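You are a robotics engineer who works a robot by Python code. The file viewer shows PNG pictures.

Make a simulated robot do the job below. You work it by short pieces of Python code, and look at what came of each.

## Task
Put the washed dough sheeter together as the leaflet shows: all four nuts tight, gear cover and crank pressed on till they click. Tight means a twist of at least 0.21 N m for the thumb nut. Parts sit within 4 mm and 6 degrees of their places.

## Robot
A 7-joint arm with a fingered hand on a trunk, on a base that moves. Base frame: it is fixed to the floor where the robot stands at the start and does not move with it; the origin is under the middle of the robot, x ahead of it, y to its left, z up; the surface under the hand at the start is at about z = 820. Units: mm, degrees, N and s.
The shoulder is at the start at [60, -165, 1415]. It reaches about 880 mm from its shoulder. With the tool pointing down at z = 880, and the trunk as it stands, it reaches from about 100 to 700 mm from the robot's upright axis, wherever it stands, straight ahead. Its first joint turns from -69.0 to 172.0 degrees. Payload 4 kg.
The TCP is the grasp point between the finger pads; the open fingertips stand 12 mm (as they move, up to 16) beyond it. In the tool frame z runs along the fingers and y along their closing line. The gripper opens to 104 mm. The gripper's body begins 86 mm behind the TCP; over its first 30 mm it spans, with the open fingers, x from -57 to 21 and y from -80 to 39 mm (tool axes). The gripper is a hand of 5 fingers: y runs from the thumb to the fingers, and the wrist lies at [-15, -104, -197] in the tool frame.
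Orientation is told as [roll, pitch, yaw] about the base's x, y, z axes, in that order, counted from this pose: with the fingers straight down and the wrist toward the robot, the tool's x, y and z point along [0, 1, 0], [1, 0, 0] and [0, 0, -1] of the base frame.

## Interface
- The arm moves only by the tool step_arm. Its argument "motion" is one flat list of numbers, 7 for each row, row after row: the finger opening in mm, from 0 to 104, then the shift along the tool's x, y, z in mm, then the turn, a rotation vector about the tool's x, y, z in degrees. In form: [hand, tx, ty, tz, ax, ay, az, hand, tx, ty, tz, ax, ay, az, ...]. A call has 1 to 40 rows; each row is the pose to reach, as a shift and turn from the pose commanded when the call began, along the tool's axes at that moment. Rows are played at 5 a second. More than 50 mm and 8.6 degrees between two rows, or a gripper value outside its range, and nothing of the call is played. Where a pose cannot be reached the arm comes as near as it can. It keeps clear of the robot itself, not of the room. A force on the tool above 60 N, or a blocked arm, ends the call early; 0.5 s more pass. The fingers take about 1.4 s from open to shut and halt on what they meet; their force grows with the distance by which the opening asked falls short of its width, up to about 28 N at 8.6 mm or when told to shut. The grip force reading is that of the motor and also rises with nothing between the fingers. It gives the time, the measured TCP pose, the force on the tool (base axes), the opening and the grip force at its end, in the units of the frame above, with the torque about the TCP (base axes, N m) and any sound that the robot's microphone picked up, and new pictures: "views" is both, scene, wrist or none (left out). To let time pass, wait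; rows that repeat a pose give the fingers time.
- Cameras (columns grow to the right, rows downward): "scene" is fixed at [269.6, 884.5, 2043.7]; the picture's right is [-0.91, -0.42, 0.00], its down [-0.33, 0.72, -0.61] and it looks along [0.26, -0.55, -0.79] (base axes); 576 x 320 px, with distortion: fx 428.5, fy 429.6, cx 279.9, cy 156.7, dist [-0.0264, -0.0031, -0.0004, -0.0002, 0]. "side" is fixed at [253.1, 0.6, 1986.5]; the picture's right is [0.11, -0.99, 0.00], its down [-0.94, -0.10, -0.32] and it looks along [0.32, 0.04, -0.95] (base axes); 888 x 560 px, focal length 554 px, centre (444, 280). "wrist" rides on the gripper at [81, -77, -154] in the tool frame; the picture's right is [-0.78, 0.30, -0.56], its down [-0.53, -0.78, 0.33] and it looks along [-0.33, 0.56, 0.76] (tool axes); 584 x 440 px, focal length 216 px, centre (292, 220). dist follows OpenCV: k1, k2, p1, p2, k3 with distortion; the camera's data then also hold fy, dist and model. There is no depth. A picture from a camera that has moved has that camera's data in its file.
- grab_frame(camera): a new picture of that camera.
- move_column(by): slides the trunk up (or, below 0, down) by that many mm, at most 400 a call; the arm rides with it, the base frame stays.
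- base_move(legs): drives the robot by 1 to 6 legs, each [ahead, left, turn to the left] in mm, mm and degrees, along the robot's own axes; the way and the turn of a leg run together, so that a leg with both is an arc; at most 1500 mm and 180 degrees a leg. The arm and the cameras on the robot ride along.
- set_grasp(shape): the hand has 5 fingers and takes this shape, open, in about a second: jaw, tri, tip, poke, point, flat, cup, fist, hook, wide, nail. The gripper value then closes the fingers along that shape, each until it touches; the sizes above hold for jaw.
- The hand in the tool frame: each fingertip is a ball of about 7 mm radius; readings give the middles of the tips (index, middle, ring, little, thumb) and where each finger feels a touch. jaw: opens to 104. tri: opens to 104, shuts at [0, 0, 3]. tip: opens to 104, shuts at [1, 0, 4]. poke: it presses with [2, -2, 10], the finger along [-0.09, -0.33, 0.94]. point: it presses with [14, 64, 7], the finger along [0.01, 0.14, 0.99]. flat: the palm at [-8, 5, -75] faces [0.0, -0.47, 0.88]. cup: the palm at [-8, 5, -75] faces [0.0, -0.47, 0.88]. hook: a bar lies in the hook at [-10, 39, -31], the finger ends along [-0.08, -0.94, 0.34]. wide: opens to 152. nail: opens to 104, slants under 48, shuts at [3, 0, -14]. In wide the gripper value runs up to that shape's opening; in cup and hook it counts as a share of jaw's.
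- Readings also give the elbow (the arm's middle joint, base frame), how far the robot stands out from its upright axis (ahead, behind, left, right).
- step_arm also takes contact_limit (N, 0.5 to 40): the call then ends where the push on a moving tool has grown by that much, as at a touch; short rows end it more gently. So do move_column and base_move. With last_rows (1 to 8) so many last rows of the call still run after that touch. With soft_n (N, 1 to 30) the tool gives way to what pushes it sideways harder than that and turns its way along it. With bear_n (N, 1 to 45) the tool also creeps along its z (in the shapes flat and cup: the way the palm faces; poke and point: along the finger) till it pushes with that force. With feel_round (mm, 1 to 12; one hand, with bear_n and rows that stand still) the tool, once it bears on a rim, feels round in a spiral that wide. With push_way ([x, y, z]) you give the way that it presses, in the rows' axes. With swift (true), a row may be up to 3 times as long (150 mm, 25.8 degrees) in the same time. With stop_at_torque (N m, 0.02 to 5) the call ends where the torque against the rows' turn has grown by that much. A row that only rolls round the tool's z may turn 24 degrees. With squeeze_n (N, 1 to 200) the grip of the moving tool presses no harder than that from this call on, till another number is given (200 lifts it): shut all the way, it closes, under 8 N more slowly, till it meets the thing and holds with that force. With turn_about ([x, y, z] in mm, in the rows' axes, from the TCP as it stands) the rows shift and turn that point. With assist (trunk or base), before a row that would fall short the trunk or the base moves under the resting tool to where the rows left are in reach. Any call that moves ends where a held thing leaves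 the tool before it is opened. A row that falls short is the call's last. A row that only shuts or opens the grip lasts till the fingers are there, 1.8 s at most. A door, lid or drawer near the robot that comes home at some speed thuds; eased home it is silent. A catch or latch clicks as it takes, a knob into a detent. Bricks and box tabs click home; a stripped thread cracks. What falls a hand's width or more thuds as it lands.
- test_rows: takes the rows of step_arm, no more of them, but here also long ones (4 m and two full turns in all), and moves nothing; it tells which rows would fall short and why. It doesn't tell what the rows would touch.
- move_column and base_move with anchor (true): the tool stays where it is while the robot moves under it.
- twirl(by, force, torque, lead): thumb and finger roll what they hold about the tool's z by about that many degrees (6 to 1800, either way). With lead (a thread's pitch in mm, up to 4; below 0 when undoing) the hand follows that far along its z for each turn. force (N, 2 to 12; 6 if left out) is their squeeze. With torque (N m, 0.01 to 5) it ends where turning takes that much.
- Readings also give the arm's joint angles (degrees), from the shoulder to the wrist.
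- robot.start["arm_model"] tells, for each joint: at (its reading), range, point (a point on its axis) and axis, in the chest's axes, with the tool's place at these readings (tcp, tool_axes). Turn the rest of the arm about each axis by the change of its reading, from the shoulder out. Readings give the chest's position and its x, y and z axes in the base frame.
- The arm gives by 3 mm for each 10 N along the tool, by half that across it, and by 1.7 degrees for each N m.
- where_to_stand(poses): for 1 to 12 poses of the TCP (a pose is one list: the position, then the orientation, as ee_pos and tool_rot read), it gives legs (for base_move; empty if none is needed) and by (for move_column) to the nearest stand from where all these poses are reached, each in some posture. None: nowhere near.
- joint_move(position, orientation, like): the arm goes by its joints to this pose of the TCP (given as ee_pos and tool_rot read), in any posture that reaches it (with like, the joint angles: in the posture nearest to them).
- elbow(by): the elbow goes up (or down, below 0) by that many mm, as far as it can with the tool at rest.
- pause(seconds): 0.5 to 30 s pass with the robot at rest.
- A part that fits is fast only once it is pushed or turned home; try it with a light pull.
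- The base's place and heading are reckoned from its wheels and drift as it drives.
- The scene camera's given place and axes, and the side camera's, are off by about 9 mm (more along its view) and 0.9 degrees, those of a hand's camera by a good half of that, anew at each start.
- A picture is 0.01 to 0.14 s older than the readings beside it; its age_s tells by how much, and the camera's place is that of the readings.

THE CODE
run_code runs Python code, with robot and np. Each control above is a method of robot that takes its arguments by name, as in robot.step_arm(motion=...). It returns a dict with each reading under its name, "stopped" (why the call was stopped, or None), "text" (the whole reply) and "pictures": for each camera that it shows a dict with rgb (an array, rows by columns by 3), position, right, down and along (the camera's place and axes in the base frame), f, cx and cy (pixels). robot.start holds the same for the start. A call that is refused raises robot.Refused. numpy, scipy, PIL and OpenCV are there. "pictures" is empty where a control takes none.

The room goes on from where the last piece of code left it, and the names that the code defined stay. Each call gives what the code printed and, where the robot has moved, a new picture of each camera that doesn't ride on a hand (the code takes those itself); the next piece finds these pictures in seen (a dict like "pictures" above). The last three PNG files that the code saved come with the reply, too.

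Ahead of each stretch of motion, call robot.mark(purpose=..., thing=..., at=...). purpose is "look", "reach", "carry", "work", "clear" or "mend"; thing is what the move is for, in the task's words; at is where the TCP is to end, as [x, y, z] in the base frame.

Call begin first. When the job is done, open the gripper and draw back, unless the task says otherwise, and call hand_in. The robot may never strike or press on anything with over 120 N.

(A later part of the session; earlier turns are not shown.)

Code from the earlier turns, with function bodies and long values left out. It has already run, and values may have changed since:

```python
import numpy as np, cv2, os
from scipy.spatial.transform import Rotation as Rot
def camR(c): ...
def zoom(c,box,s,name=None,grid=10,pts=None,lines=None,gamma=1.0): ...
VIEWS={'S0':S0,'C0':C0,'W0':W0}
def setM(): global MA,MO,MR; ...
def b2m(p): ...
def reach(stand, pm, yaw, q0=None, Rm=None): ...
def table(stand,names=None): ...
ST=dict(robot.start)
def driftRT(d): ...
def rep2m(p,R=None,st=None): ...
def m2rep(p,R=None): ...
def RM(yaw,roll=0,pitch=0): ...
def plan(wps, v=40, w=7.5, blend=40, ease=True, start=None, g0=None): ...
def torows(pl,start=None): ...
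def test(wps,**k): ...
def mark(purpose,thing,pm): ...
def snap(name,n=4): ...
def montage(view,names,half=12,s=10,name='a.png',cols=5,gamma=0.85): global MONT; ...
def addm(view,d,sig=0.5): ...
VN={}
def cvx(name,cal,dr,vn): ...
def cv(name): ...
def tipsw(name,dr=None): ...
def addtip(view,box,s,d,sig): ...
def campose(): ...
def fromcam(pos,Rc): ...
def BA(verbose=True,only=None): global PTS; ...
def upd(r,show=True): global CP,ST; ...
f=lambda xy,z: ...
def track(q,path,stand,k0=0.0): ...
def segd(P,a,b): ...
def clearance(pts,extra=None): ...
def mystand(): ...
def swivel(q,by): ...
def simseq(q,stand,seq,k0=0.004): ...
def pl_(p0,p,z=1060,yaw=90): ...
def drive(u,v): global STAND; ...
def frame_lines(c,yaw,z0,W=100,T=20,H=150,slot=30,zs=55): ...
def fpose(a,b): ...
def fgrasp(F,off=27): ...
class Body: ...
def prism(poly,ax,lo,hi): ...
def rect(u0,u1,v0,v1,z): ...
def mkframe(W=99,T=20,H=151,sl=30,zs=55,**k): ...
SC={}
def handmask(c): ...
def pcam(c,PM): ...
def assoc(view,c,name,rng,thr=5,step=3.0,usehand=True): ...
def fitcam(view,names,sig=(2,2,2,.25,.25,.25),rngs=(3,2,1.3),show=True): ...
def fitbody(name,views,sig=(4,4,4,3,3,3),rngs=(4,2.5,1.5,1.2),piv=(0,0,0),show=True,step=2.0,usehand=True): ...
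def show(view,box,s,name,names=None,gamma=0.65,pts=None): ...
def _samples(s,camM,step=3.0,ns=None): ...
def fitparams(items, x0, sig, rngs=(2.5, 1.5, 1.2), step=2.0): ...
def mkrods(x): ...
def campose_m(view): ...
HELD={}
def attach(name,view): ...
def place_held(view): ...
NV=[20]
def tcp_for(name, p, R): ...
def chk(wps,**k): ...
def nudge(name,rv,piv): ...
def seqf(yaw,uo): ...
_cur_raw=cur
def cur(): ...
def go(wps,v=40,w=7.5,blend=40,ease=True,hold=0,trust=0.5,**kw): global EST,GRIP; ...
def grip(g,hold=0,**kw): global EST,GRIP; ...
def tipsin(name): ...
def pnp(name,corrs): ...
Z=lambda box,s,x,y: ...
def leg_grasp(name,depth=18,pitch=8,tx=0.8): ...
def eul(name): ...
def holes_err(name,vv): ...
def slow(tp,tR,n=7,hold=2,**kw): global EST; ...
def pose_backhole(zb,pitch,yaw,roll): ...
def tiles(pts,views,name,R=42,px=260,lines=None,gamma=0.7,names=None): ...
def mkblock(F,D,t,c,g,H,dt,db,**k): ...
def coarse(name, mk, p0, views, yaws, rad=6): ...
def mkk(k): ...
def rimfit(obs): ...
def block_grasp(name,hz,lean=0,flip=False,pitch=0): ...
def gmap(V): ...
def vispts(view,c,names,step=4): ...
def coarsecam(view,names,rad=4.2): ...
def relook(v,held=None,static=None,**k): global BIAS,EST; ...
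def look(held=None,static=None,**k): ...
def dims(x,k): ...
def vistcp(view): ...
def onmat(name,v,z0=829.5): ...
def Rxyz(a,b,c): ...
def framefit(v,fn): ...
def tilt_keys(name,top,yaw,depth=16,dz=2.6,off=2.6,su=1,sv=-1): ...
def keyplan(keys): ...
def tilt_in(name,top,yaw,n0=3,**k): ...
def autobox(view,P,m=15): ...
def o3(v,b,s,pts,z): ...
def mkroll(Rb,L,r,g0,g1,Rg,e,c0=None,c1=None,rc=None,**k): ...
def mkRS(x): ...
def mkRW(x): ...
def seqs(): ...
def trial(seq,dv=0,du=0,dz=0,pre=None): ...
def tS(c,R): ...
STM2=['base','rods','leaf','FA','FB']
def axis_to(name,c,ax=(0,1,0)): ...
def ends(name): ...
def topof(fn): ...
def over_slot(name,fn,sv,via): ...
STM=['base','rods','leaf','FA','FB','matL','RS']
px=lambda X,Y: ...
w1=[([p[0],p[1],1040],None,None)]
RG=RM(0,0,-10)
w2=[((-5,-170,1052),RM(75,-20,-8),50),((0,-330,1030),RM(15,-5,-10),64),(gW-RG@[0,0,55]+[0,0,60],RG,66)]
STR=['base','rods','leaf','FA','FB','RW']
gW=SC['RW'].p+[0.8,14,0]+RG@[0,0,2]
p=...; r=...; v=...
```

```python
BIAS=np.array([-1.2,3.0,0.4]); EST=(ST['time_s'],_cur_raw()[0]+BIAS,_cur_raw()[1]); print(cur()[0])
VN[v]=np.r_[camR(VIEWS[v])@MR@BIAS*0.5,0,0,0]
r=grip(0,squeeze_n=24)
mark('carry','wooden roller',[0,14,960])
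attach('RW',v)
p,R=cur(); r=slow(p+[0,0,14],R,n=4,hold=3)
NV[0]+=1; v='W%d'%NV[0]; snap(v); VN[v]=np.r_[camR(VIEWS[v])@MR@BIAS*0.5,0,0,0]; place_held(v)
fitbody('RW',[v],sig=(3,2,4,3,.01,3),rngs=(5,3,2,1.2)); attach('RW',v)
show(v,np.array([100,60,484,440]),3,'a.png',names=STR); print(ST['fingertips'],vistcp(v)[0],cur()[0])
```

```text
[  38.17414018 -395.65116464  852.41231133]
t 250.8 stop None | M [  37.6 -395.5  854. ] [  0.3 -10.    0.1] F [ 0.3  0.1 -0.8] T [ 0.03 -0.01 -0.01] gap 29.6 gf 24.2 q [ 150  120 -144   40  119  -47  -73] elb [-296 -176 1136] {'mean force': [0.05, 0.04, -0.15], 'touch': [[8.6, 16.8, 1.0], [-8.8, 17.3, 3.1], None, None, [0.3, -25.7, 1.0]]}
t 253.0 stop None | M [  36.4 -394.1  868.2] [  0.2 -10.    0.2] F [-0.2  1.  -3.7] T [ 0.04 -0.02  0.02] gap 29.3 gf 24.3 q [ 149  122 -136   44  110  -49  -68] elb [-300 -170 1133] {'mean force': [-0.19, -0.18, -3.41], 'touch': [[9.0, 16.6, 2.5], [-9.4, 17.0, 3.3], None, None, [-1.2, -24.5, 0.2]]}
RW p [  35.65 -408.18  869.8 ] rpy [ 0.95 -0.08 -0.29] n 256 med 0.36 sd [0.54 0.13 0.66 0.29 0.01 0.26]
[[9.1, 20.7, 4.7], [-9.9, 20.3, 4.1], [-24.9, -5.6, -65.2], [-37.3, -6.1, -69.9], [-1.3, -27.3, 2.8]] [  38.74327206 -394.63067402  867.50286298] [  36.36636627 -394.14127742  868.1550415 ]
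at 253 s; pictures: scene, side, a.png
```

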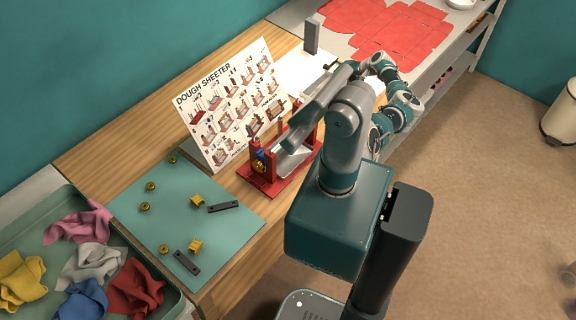

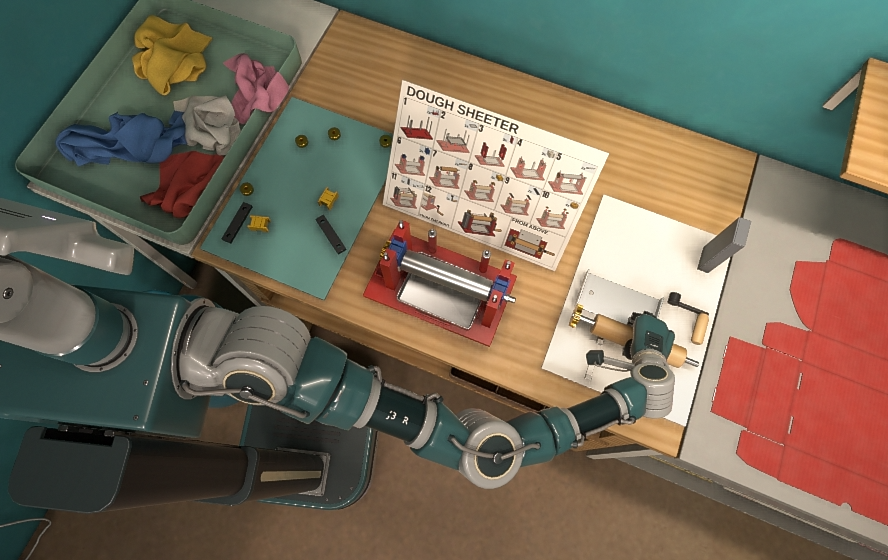

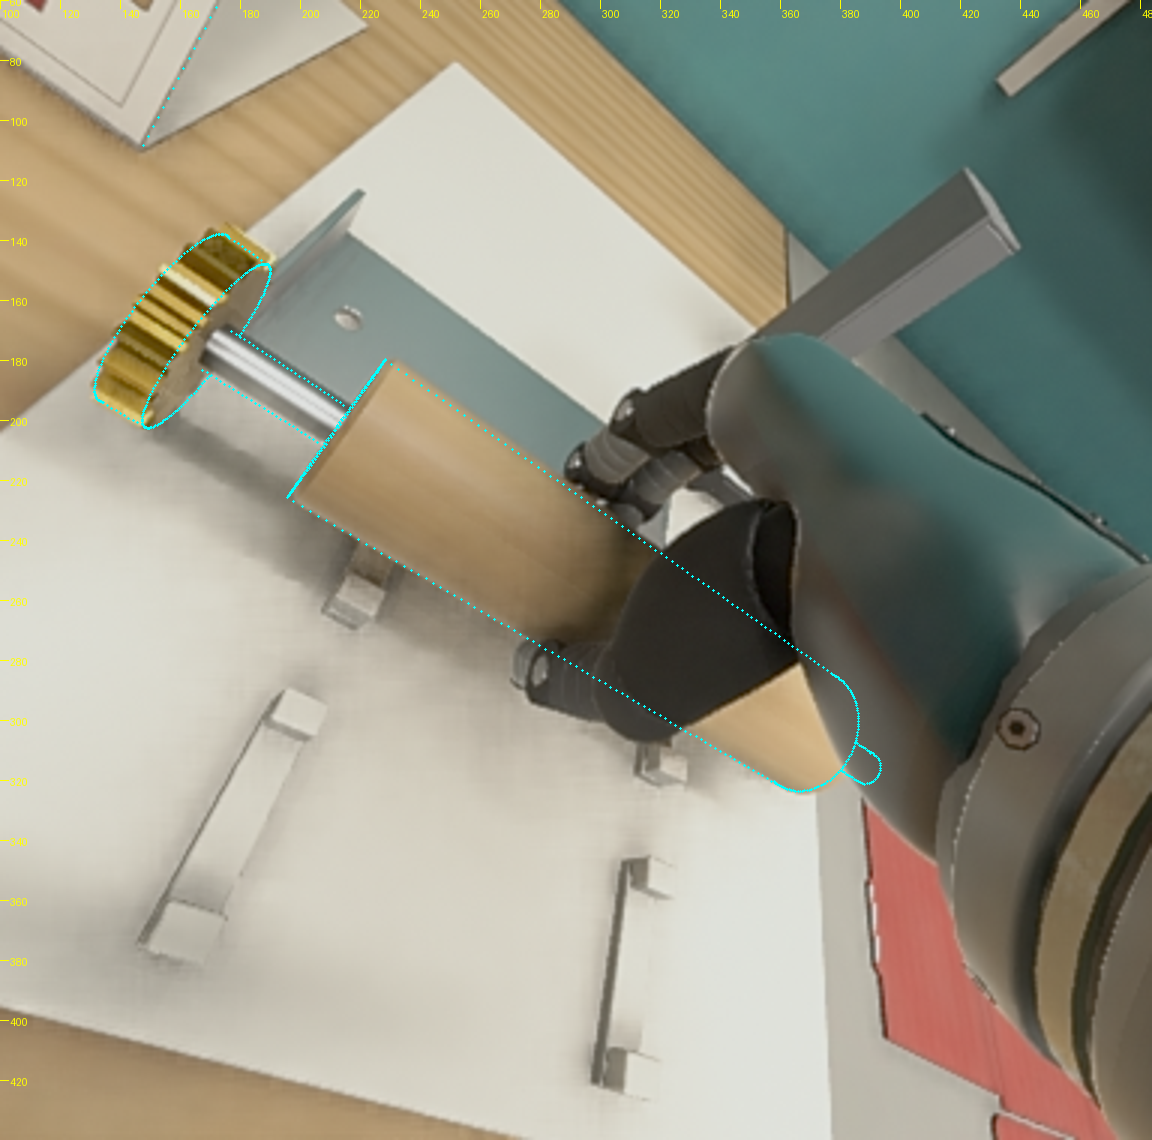

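```python
b=SC['RW']; SC['RW']=mkroll(21.6,92.6,5.8,128.0,138.5,24.2,128.5,p=b.p,R=b.R)
fitbody('RW',[v],sig=(3,2,2,2,.01,2),rngs=(3,2,1.2)); attach('RW',v)
off=vistcp(v)[1].T@(vistcp(v)[0]-SC['RW'].p); print(off)
show(v,np.array([100,60,484,440]),3,'a.png',names=['RW'])
r=upd(robot.move_column(by=60))
p,R=cur(); RP=RM(0.3,0,6)
w=[(tS((30,-405,1000),R),R,None),(tS((12,-315,1056),RM(0,0,-6)),RM(0,0,-6),None),(tS((0,-25,1054),RP),RP,None),(tS((0,0,1026),RP),RP,None)]
chk(w,v=38)
```

```text
RW p [  37.75 -407.51  866.23] rpy [ 0.79 -0.08 -0.38] n 262 med 0.4 sd [0.62 0.13 0.79 0.3  0.01 0.27]
[12.8814022   1.22928992 -1.01452114]
t 254.3 stop None | M [  37.7 -394.9  926.4] [  0.3 -10.    0.2] F [-0.1 -0.3 -4.2] T [-0.01 -0.01 -0.01] gap 29.5 gf 24.0 q [ 149  122 -136   44  109  -50  -69] elb [-302 -172 1189] {'touch': [[9.3, 17.1, 1.5], [-10.4, 18.0, 2.6], None, None, [-0.7, -25.4, -0.1]]}
rows 16 err 0 clear 154 lim 8 [  99  109 -122  136   45  -56   56] | every row is in reach
at 254 s; pictures: scene, side, a.png
```

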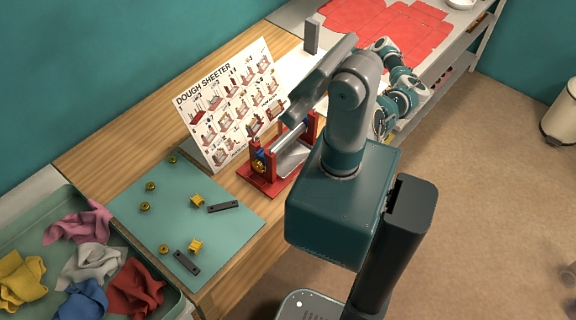

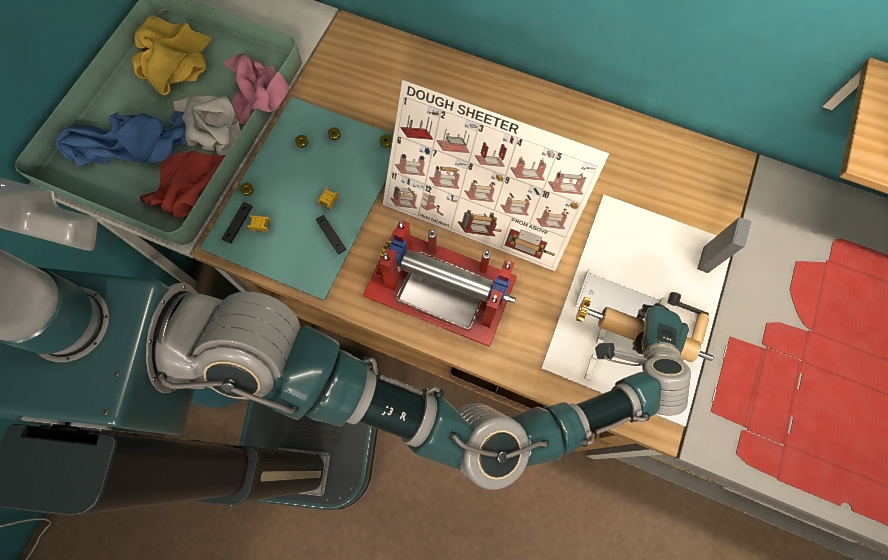

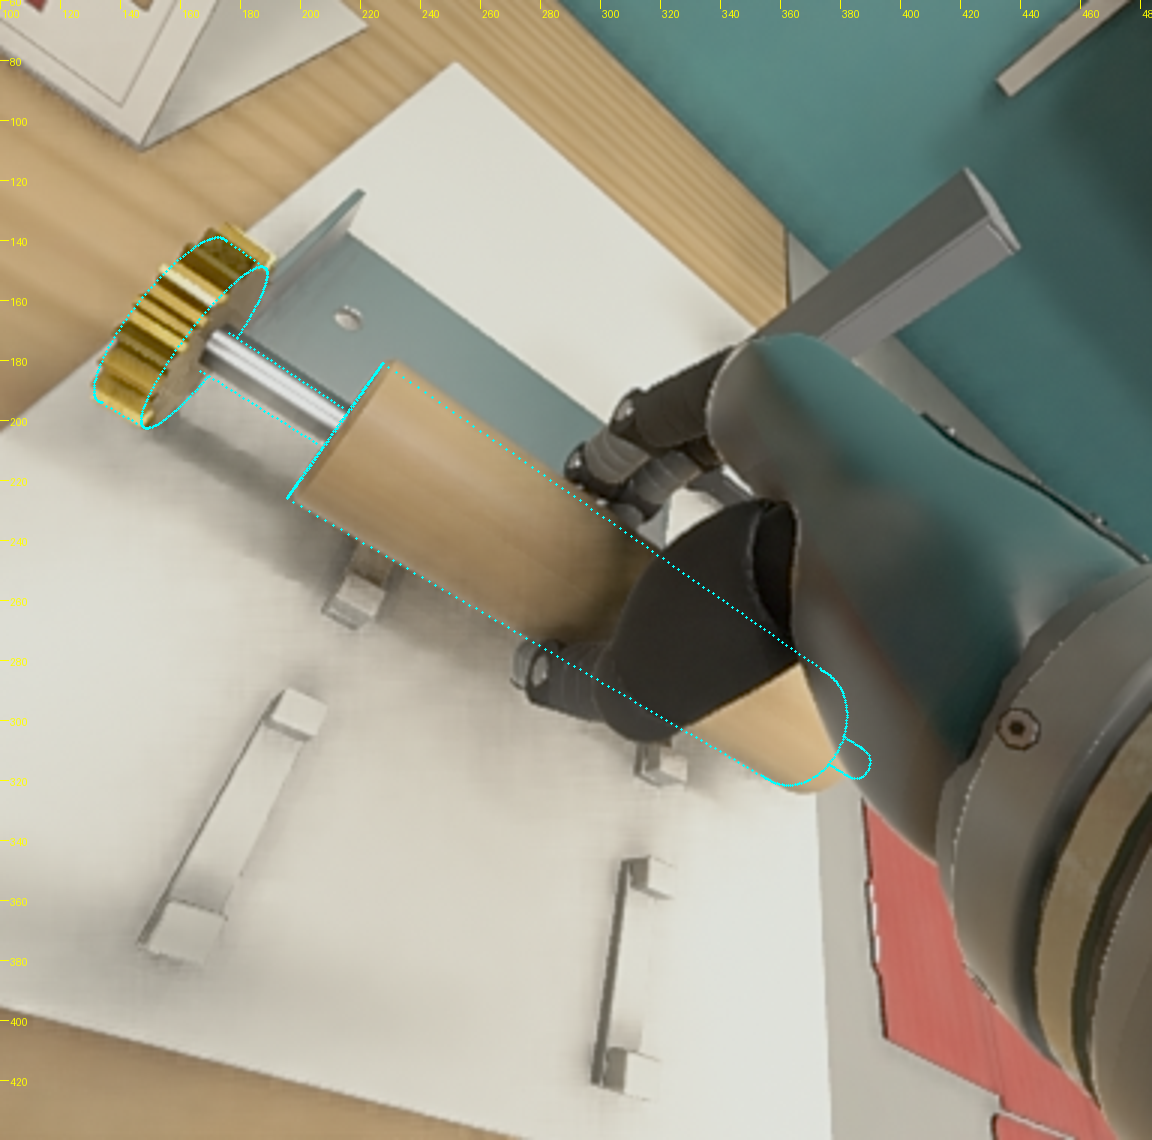

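```python
off=np.array([13.3,3.0,2.0])
w=[(tS((30,-405,1000),R),R,None),(tS((12,-315,1056),RM(0,0,-6)),RM(0,0,-6),None),(tS((0,-25,1054),RP),RP,None),(tS((0,0,1024),RP),RP,None)]
r=go(w,v=38,hold=2)
v=look(static=STM2+['RS'])
def seed_roller(name,v,off):
    tp,tR=vistcp(v); b=SC[name]; b.p=tp-tR@off; a=tR[:,0]; D=Rot.from_rotvec(np.cross(b.R[:,1],a)).as_matrix(); b.R=D@b.R
seed_roller('RW',v,off); fitbody('RW',[v],sig=(1,2,1.5,2,.01,2),rngs=(4,3,2,1.2)); attach('RW',v); ends('RW')
print(vistcp(v)[1].T@(vistcp(v)[0]-SC['RW'].p),ST['fingertips'])
show(v,np.array([60,60,484,440]),2.7,'a.png',names=STM2+['RW','U1','U2'])
```

```text
t 258.6 stop None | M [   3.1   12.7 1020.8] [-0.   5.8  0.3] F [ 0.1 -0.7 -3.3] T [ 0.06 -0.    0.  ] gap 29.2 gf 23.7 q [ 105  111 -127  135   44  -57   54] elb [-317 -205 1302] {'mean force': [0.18, 0.1, -3.88], 'touch': [[7.7, 16.6, 2.7], [-9.0, 15.8, 3.2], None, None, [-1.0, -23.8, -0.6]]}
W93 cam [-4.07 -0.01 -2.08  0.06 -0.16  0.01] n 569 med 0.27
  vis TCP [   3.1   13.3 1020. ] [-0.2, 5.7, 0.22] vis-read [-1.2  3.7 -0.4]
RW p [   1.21    0.03 1020.83] rpy [-0.64 15.63 -0.35] n 259 med 0.39 sd [0.5  0.11 0.89 0.39 0.01 0.23]
RW centre [   1.2    0.  1020.8] L [   1.6  110.  1019.6] R [   0.9 -110.  1022. ]
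[13.29597303  2.0080233   0.62882208] [[8.1, 20.4, 3.9], [-9.1, 21.5, 4.6], [-25.2, -3.6, -64.7], [-36.7, -5.2, -70.1], [-1.3, -27.3, 2.8]]
at 259 s; pictures: scene, side, a.png
```

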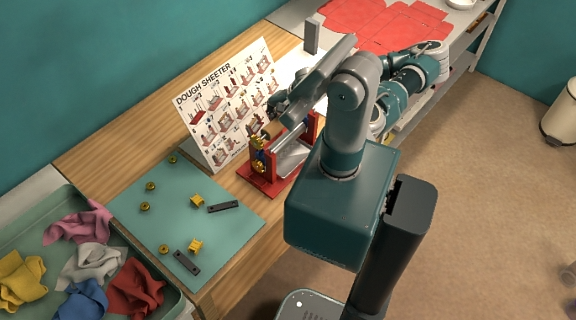

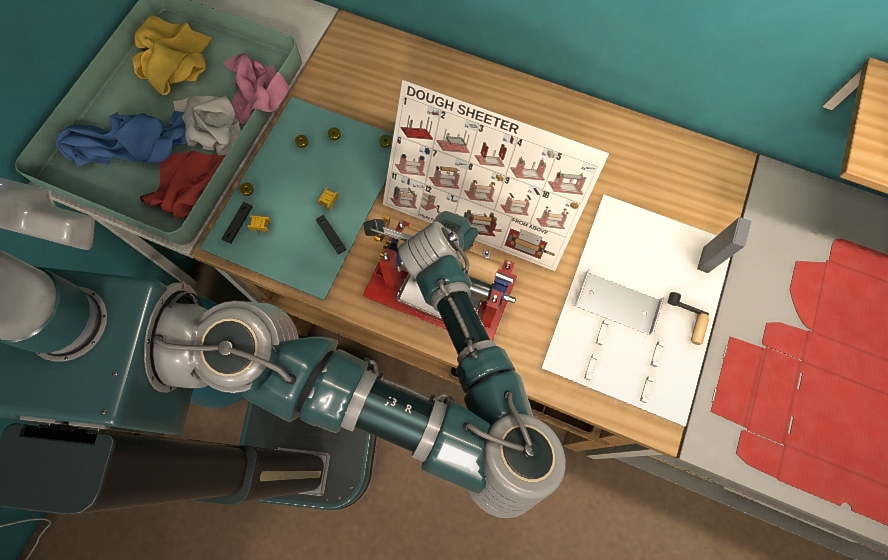

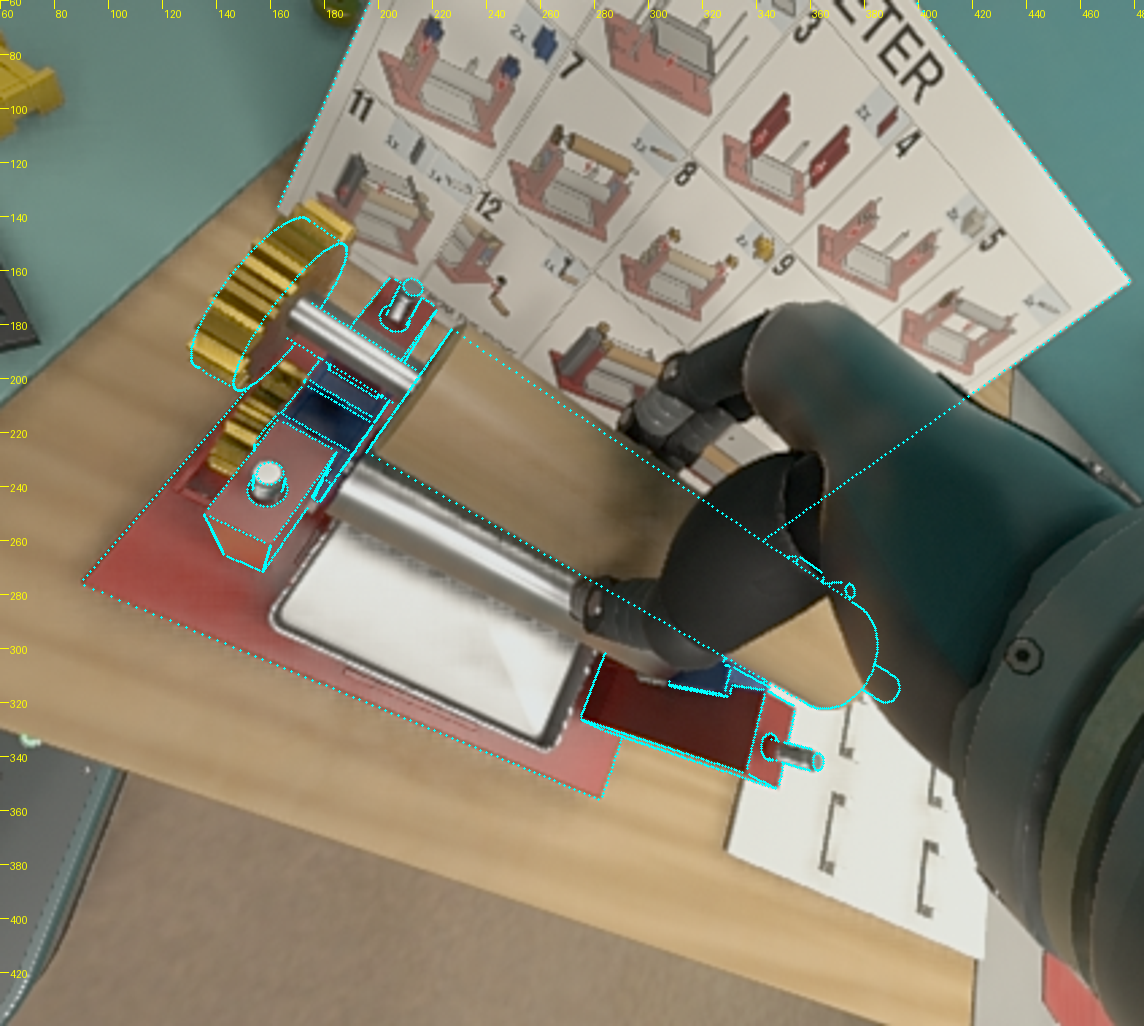

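```python
bx=np.array([120,125,250,250])
zoom(cv(v),bx,9,'a.png',gamma=0.6)
show(v,bx,9,'b.png',names=['RW','RS'])
bx=np.array([290,260,400,340]); show(v,bx,9,'c.png',names=['RW'])
```

```text
at 259 s; pictures: a.png, b.png, c.png
```

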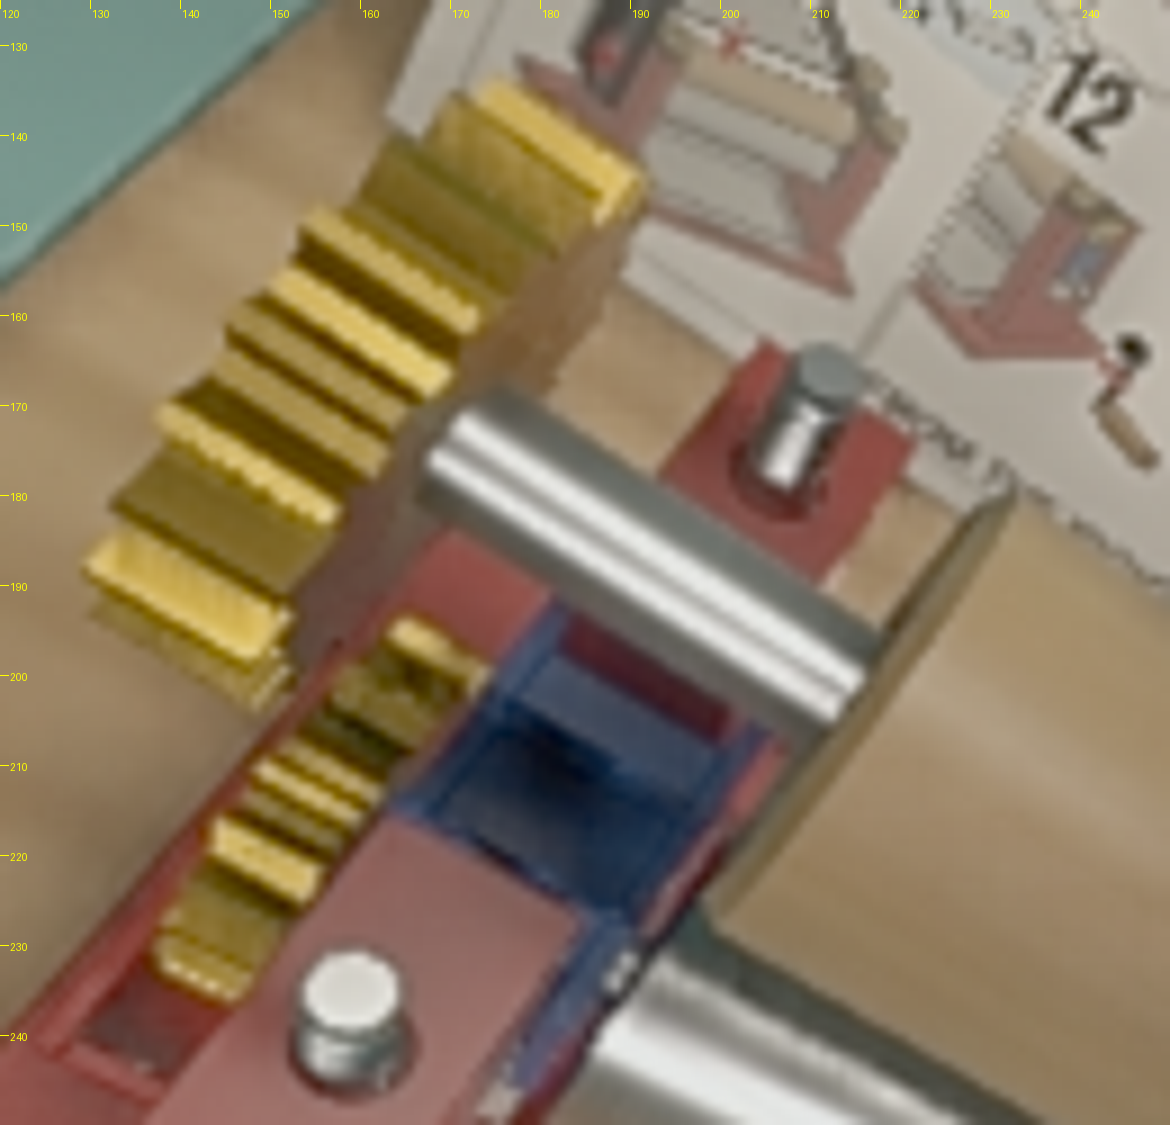

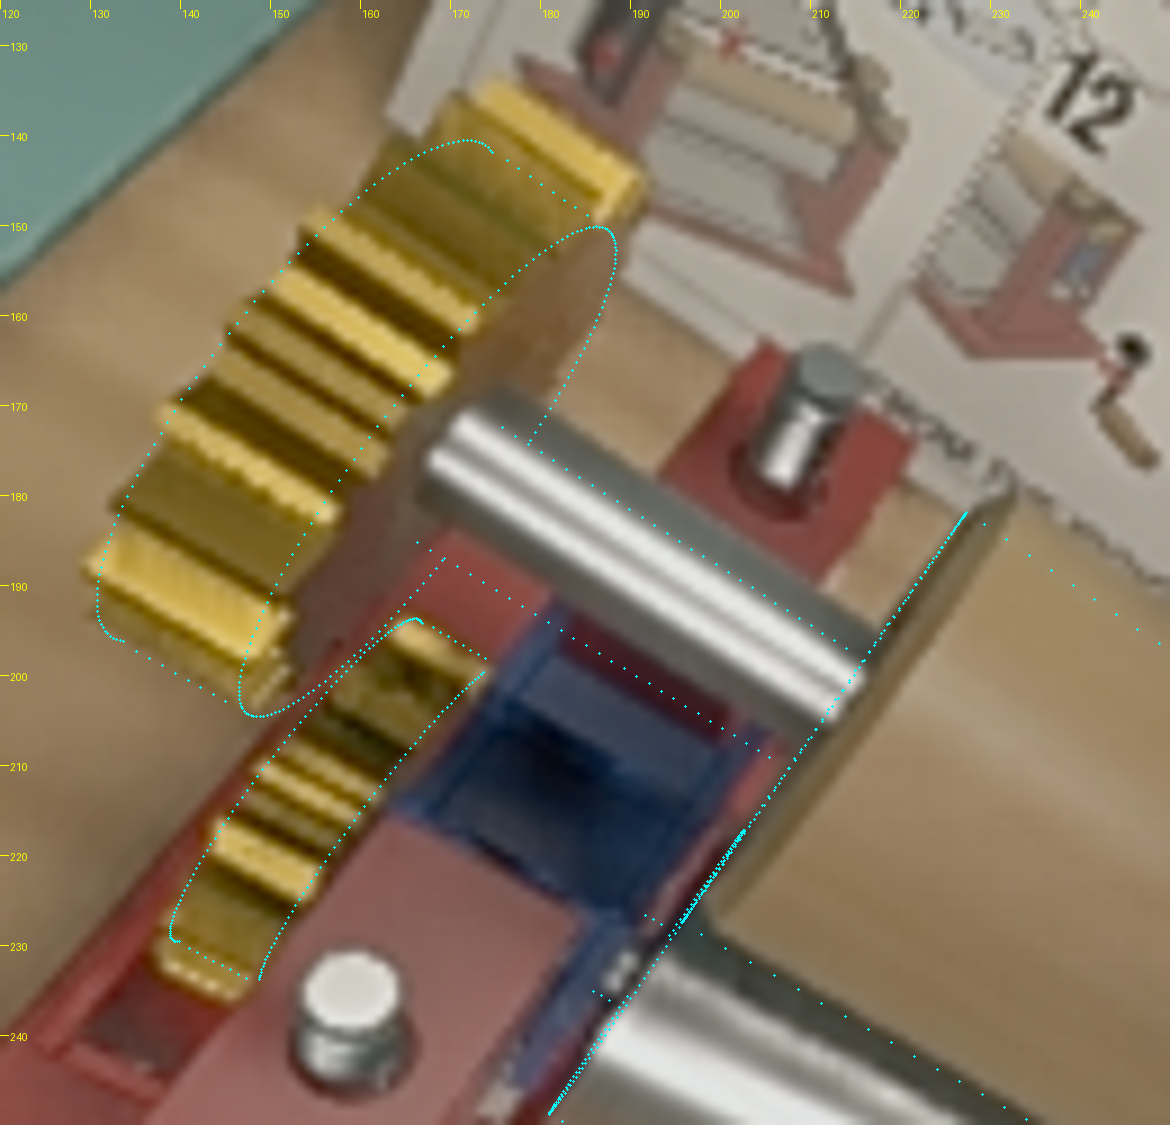

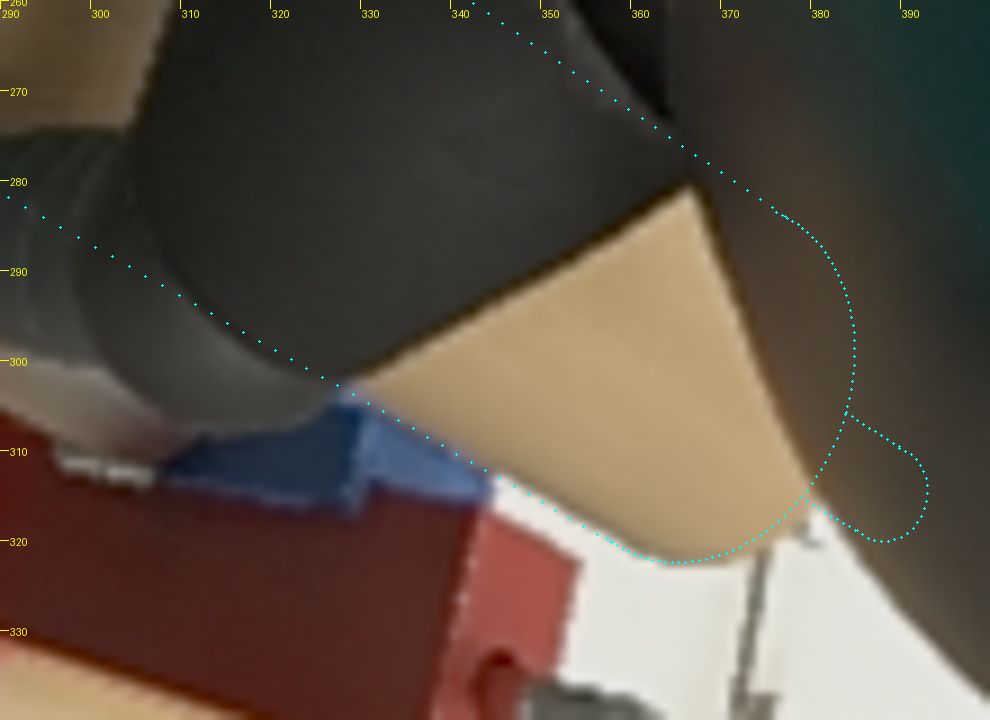

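```python
b=SC['RW']; SC['RW']=mkroll(21.4,92.8,5.9,128.0,138.3,25.0,128.5,p=b.p,R=b.R)
nudge('RW',(0,0,-0.6),(0,-93,0))
fitbody('RW',[v],sig=(1,2,1.5,2,.01,2),rngs=(2,1.5,1.2)); attach('RW',v); ends('RW')
print(vistcp(v)[1].T@(vistcp(v)[0]-SC['RW'].p))
show(v,np.array([120,125,250,250]),8,'a.png',names=['RW'])
```

```text
RW p [   1.95   -0.22 1021.14] rpy [ 0.38 15.63 -0.06] n 262 med 0.4 sd [0.49 0.12 0.83 0.42 0.01 0.23]
RW centre [   2.    -0.2 1021.1] L [   2.3  109.8 1021.8] R [   1.6 -110.2 1020.4]
[13.5463729   1.30378076  1.00588704]
at 259 s; pictures: a.png
```

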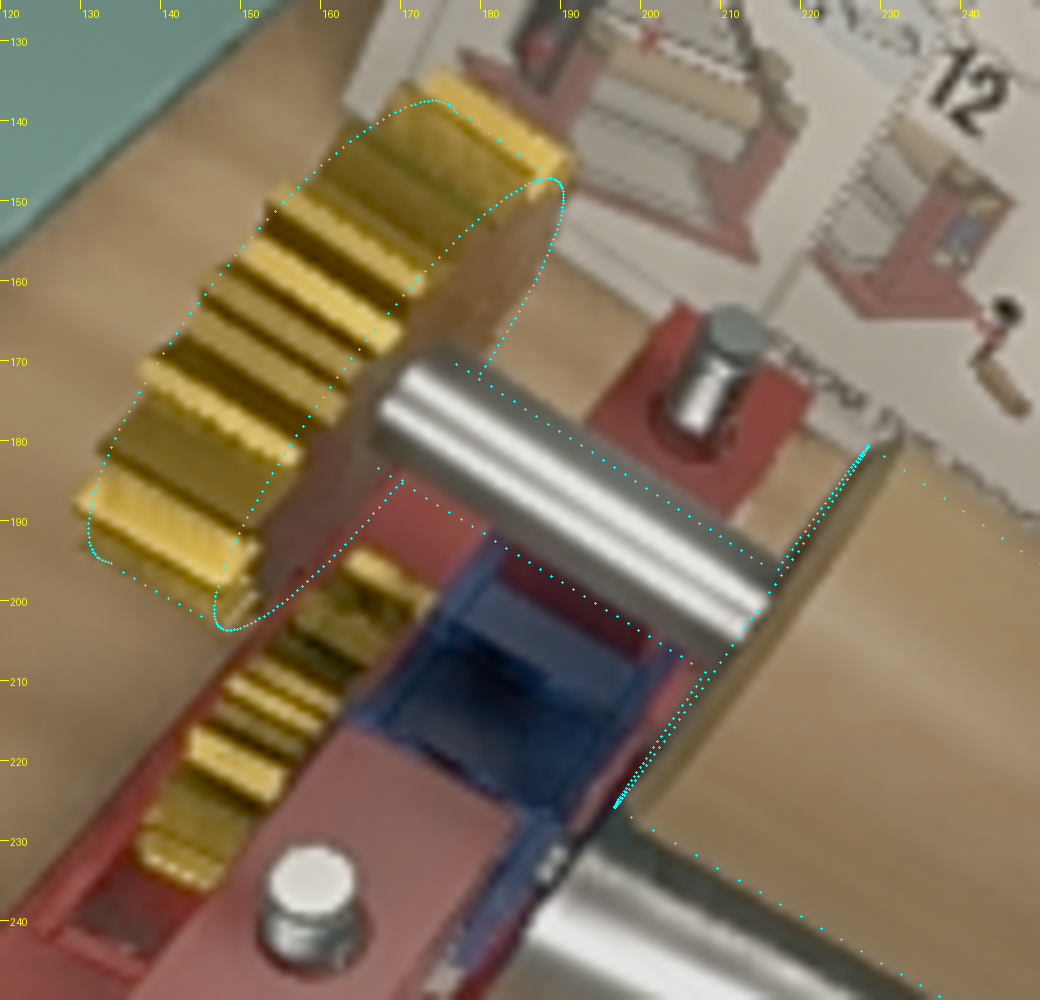

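```python
nudge('RW',(0,0,-0.28),(0,-93,0)); attach('RW',v)
p1,R1=axis_to('RW',(0,-0.4,1003)); p2,R2=axis_to('RW',(0,-0.4,972))
r=go([(p1,R1,None),(p2,R2,None)],v=16,blend=8,hold=2,contact_limit=4)
v=look('RW',static=STM2+['RS'],sig=(1,1,1,1,.01,1),rngs=(2,1.5,1.2)); ends('RW')
show(v,np.array([100,100,400,360]),3.8,'a.png',names=['RW','U1','U2']); print(ST['fingertips'])
```

```text
t 261.1 stop None | M [ -0.7  13.2 971.3] [-0.5  6.   0.7] F [ 0.8 -0.5 -3.2] T [-0.01 -0.02  0.02] gap 29.3 gf 24.4 q [  91  104 -127  131   32  -48   68] elb [-280 -207 1330] {'mean force': [0.04, -0.44, -4.1], 'touch': [[8.3, 17.1, 2.0], [-8.7, 16.0, 2.8], None, None, [0.5, -24.1, -1.2]]}
W94 cam [-3.   -0.21 -3.24 -0.   -0.12 -0.01] n 567 med 0.3
  vis TCP [  0.4  13.1 971.7] [-0.52, 5.92, 0.67] vis-read [-0.1  3.2  0.4]
RW p [  0.01  -0.29 972.83] rpy [ 0.04 15.85  0.1 ] n 242 med 0.31 sd [0.47 0.1  0.62 0.31 0.01 0.23]
RW centre [  0.   -0.3 972.8] L [ -0.2 109.7 972.9] R [   0.2 -110.3  972.8]
[[8.1, 20.4, 3.9], [-8.4, 19.9, 3.7], [-25.2, -3.6, -64.7], [-36.7, -5.2, -70.1], [-0.3, -27.3, 2.6]]
at 261 s; pictures: scene, side, a.png
```

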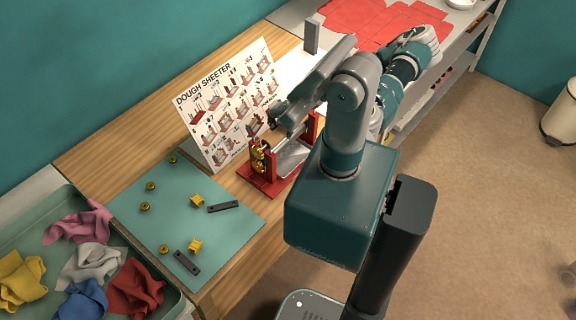

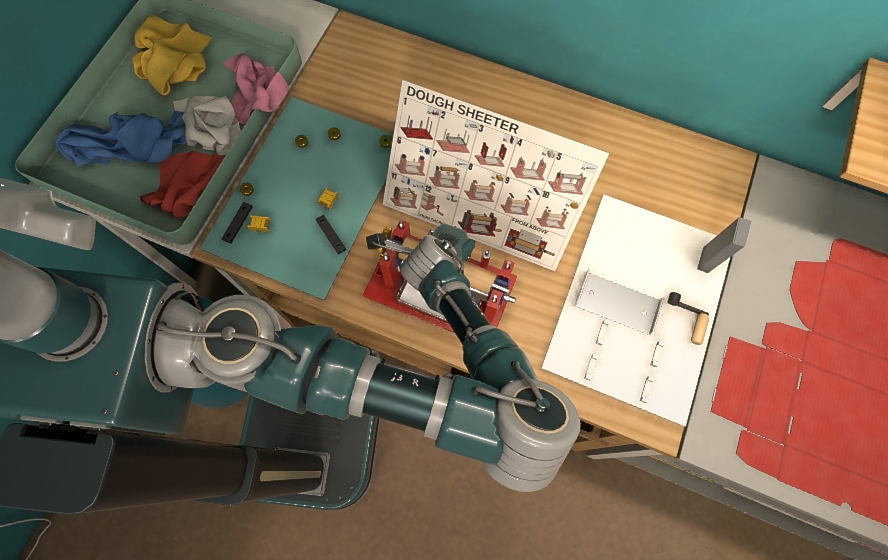

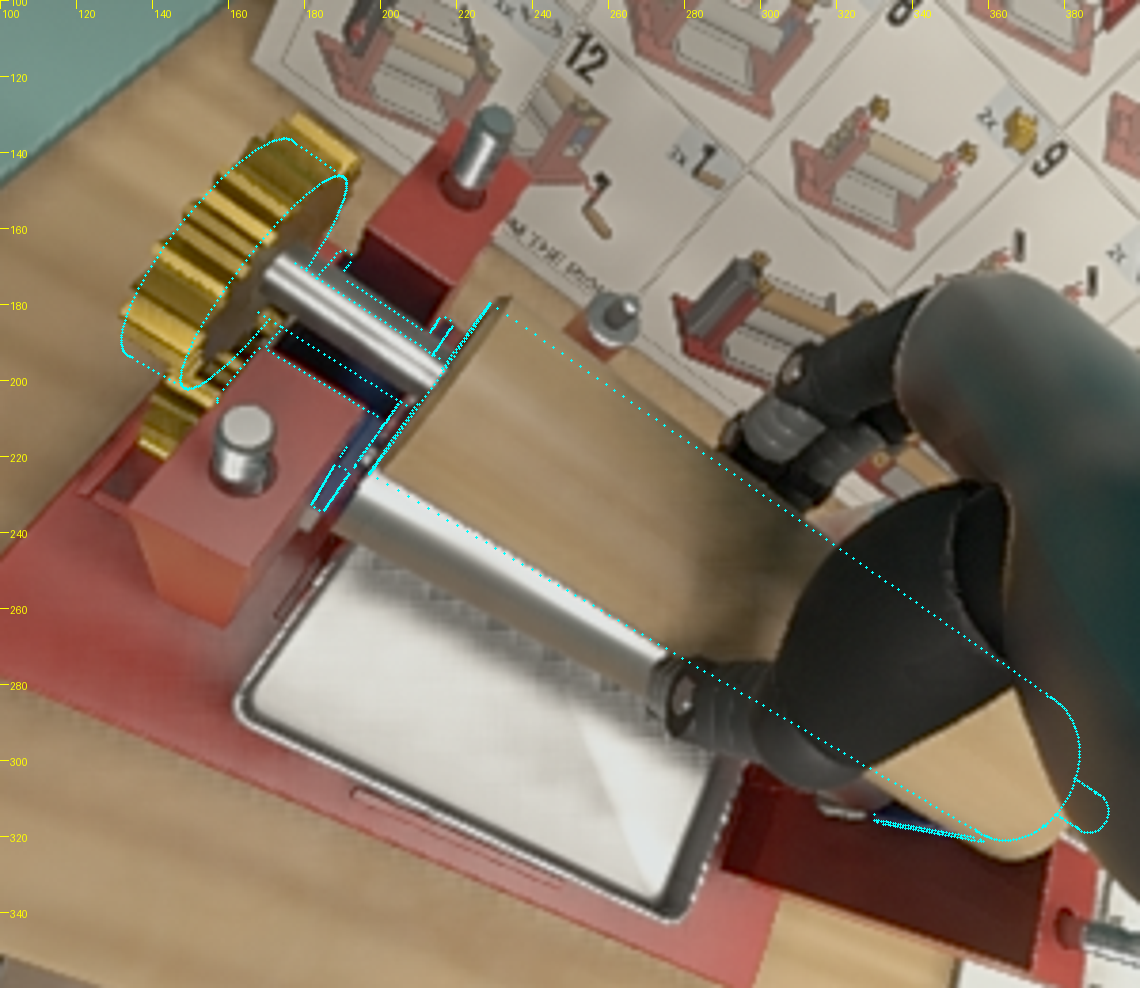

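```python
def score(name,v,step=1.5):
    c=cv(v); b=SC[name]; cm=b2m(c['position']); a=assoc(v,c,name,1.0,step=step)
    d=((pcam(c,a[0]@b.R.T+b.p)-a[1])*a[2]).sum(1); return (a[3]*np.exp(-d**2/0.5)).sum()
def multifit(name,v,starts,**k):
    b=SC[name]; p0,R0_=b.p.copy(),b.R.copy(); res=[]
    for dp,rv in starts:
        b.p=p0+dp; b.R=Rot.from_rotvec(np.radians(rv)).as_matrix()@R0_; fitbody(name,[v],show=False,**k); res.append((score(name,v),b.p.copy(),b.R.copy()))
    res.sort(key=lambda r:-r[0])
    for s,p_,R_ in res[:4]: print(round(s,1),np.round(p_,1),np.round(Rot.from_matrix(R_).as_euler('xyz',degrees=True),1),np.round(R_[:,1]*110,1))
    b.p,b.R=res[0][1:]
multifit('RW',v,[(np.array([du,-0.7,dz]),(rx,0,rz)) for du in(0,) for dz in(0,2.5) for rx in(-1,0,1) for rz in(-2,-1.3,-0.6)],sig=(1,1,1,1,.01,1),rngs=(2,1.5,1.2)); attach('RW',v); ends('RW')
show(v,np.array([100,100,400,360]),3.8,'a.png',names=['RW'])
```

```text
214.5 [ -1.1  -0.6 974.8] [-0.1 15.9 -1.1] [  2.  110.   -0.2]
205.2 [ -0.7  -0.6 973.5] [ 0.1 15.9 -0.9] [  1.7 110.    0.3]
201.4 [ -1.   -0.7 975.2] [ 0.2 15.9 -1. ] [  2.1 110.    0.4]
198.7 [ -0.5  -0.5 973.2] [ 0.9 15.9 -0.5] [  1.4 110.    1.6]
RW centre [ -1.1  -0.6 974.8] L [  0.9 109.4 974.6] R [  -3.2 -110.6  975.1]
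at 261 s; pictures: a.png
```

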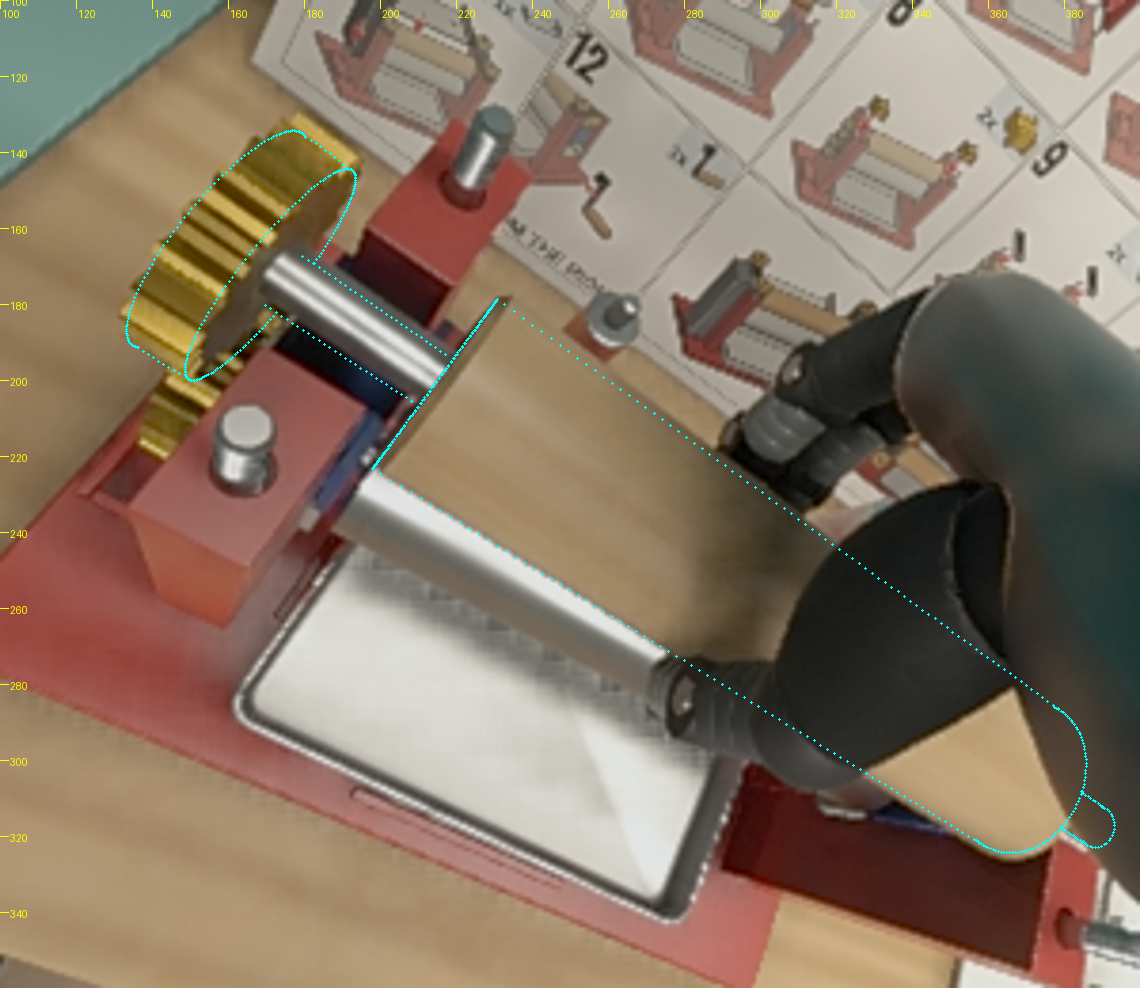

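```python
p1,R1=axis_to('RW',(0.1,-0.3,971)); p2,R2=axis_to('RW',(0.1,-0.3,958))
r=upd(robot.step_arm(motion=torows(keyplan([((p1,R1),3),((p2,R2),6)])),contact_limit=6))
v=look(static=STM2+['RS']); multifit('RW',v,[(np.array([0,0,dz]),(rx,0,rz)) for dz in(0,2.5) for rx in(-1,0,1) for rz in(-0.7,0,0.7)],sig=(1,1,1,1,.01,1),rngs=(2,1.5,1.2)); attach('RW',v); ends('RW')
show(v,np.array([100,100,400,360]),3.8,'a.png',names=['RW','U1','U2']); print(ST['fingertips'])
```

```text
t 264.0 stop None | M [  1.4  14.5 954.7] [-0.5  6.   1.4] F [ 1.5  0.3 -2.8] T [-0.03 -0.01 -0.04] gap 29.1 gf 23.8 q [  85  100 -126  129   27  -44   74] elb [-263 -203 1335] {'touch': [[8.0, 15.3, 2.0], [-9.0, 15.5, 1.9], None, None, [-0.8, -24.4, -1.1]]}
W95 cam [-2.6  -0.15 -0.86  0.13 -0.15 -0.07] n 565 med 0.33
  vis TCP [  1.7  13.7 954.3] [-0.6, 5.99, 1.29] vis-read [-0.2  2.5 -0.2]
211.8 [  0.6   0.3 956.3] [-0.  15.9 -0. ] [  0.  110.   -0.1]
210.8 [  0.5   0.3 956.4] [ 0.1 15.9  0. ] [ -0.  110.    0.1]
209.5 [  1.1   0.3 955.4] [-0.7 15.9  0.2] [ -0.7 110.   -1.3]
209.3 [  2.    0.4 956.1] [-0.2 15.9  0.2] [ -0.5 110.   -0.3]
RW centre [  0.6   0.3 956.3] L [  0.6 110.3 956.3] R [   0.5 -109.7  956.4]
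[[8.1, 20.4, 3.9], [-8.4, 19.9, 3.7], [-25.2, -3.6, -64.7], [-36.7, -5.2, -70.1], [-1.4, -28.5, 2.9]]
at 264 s; pictures: scene, side, a.png
```

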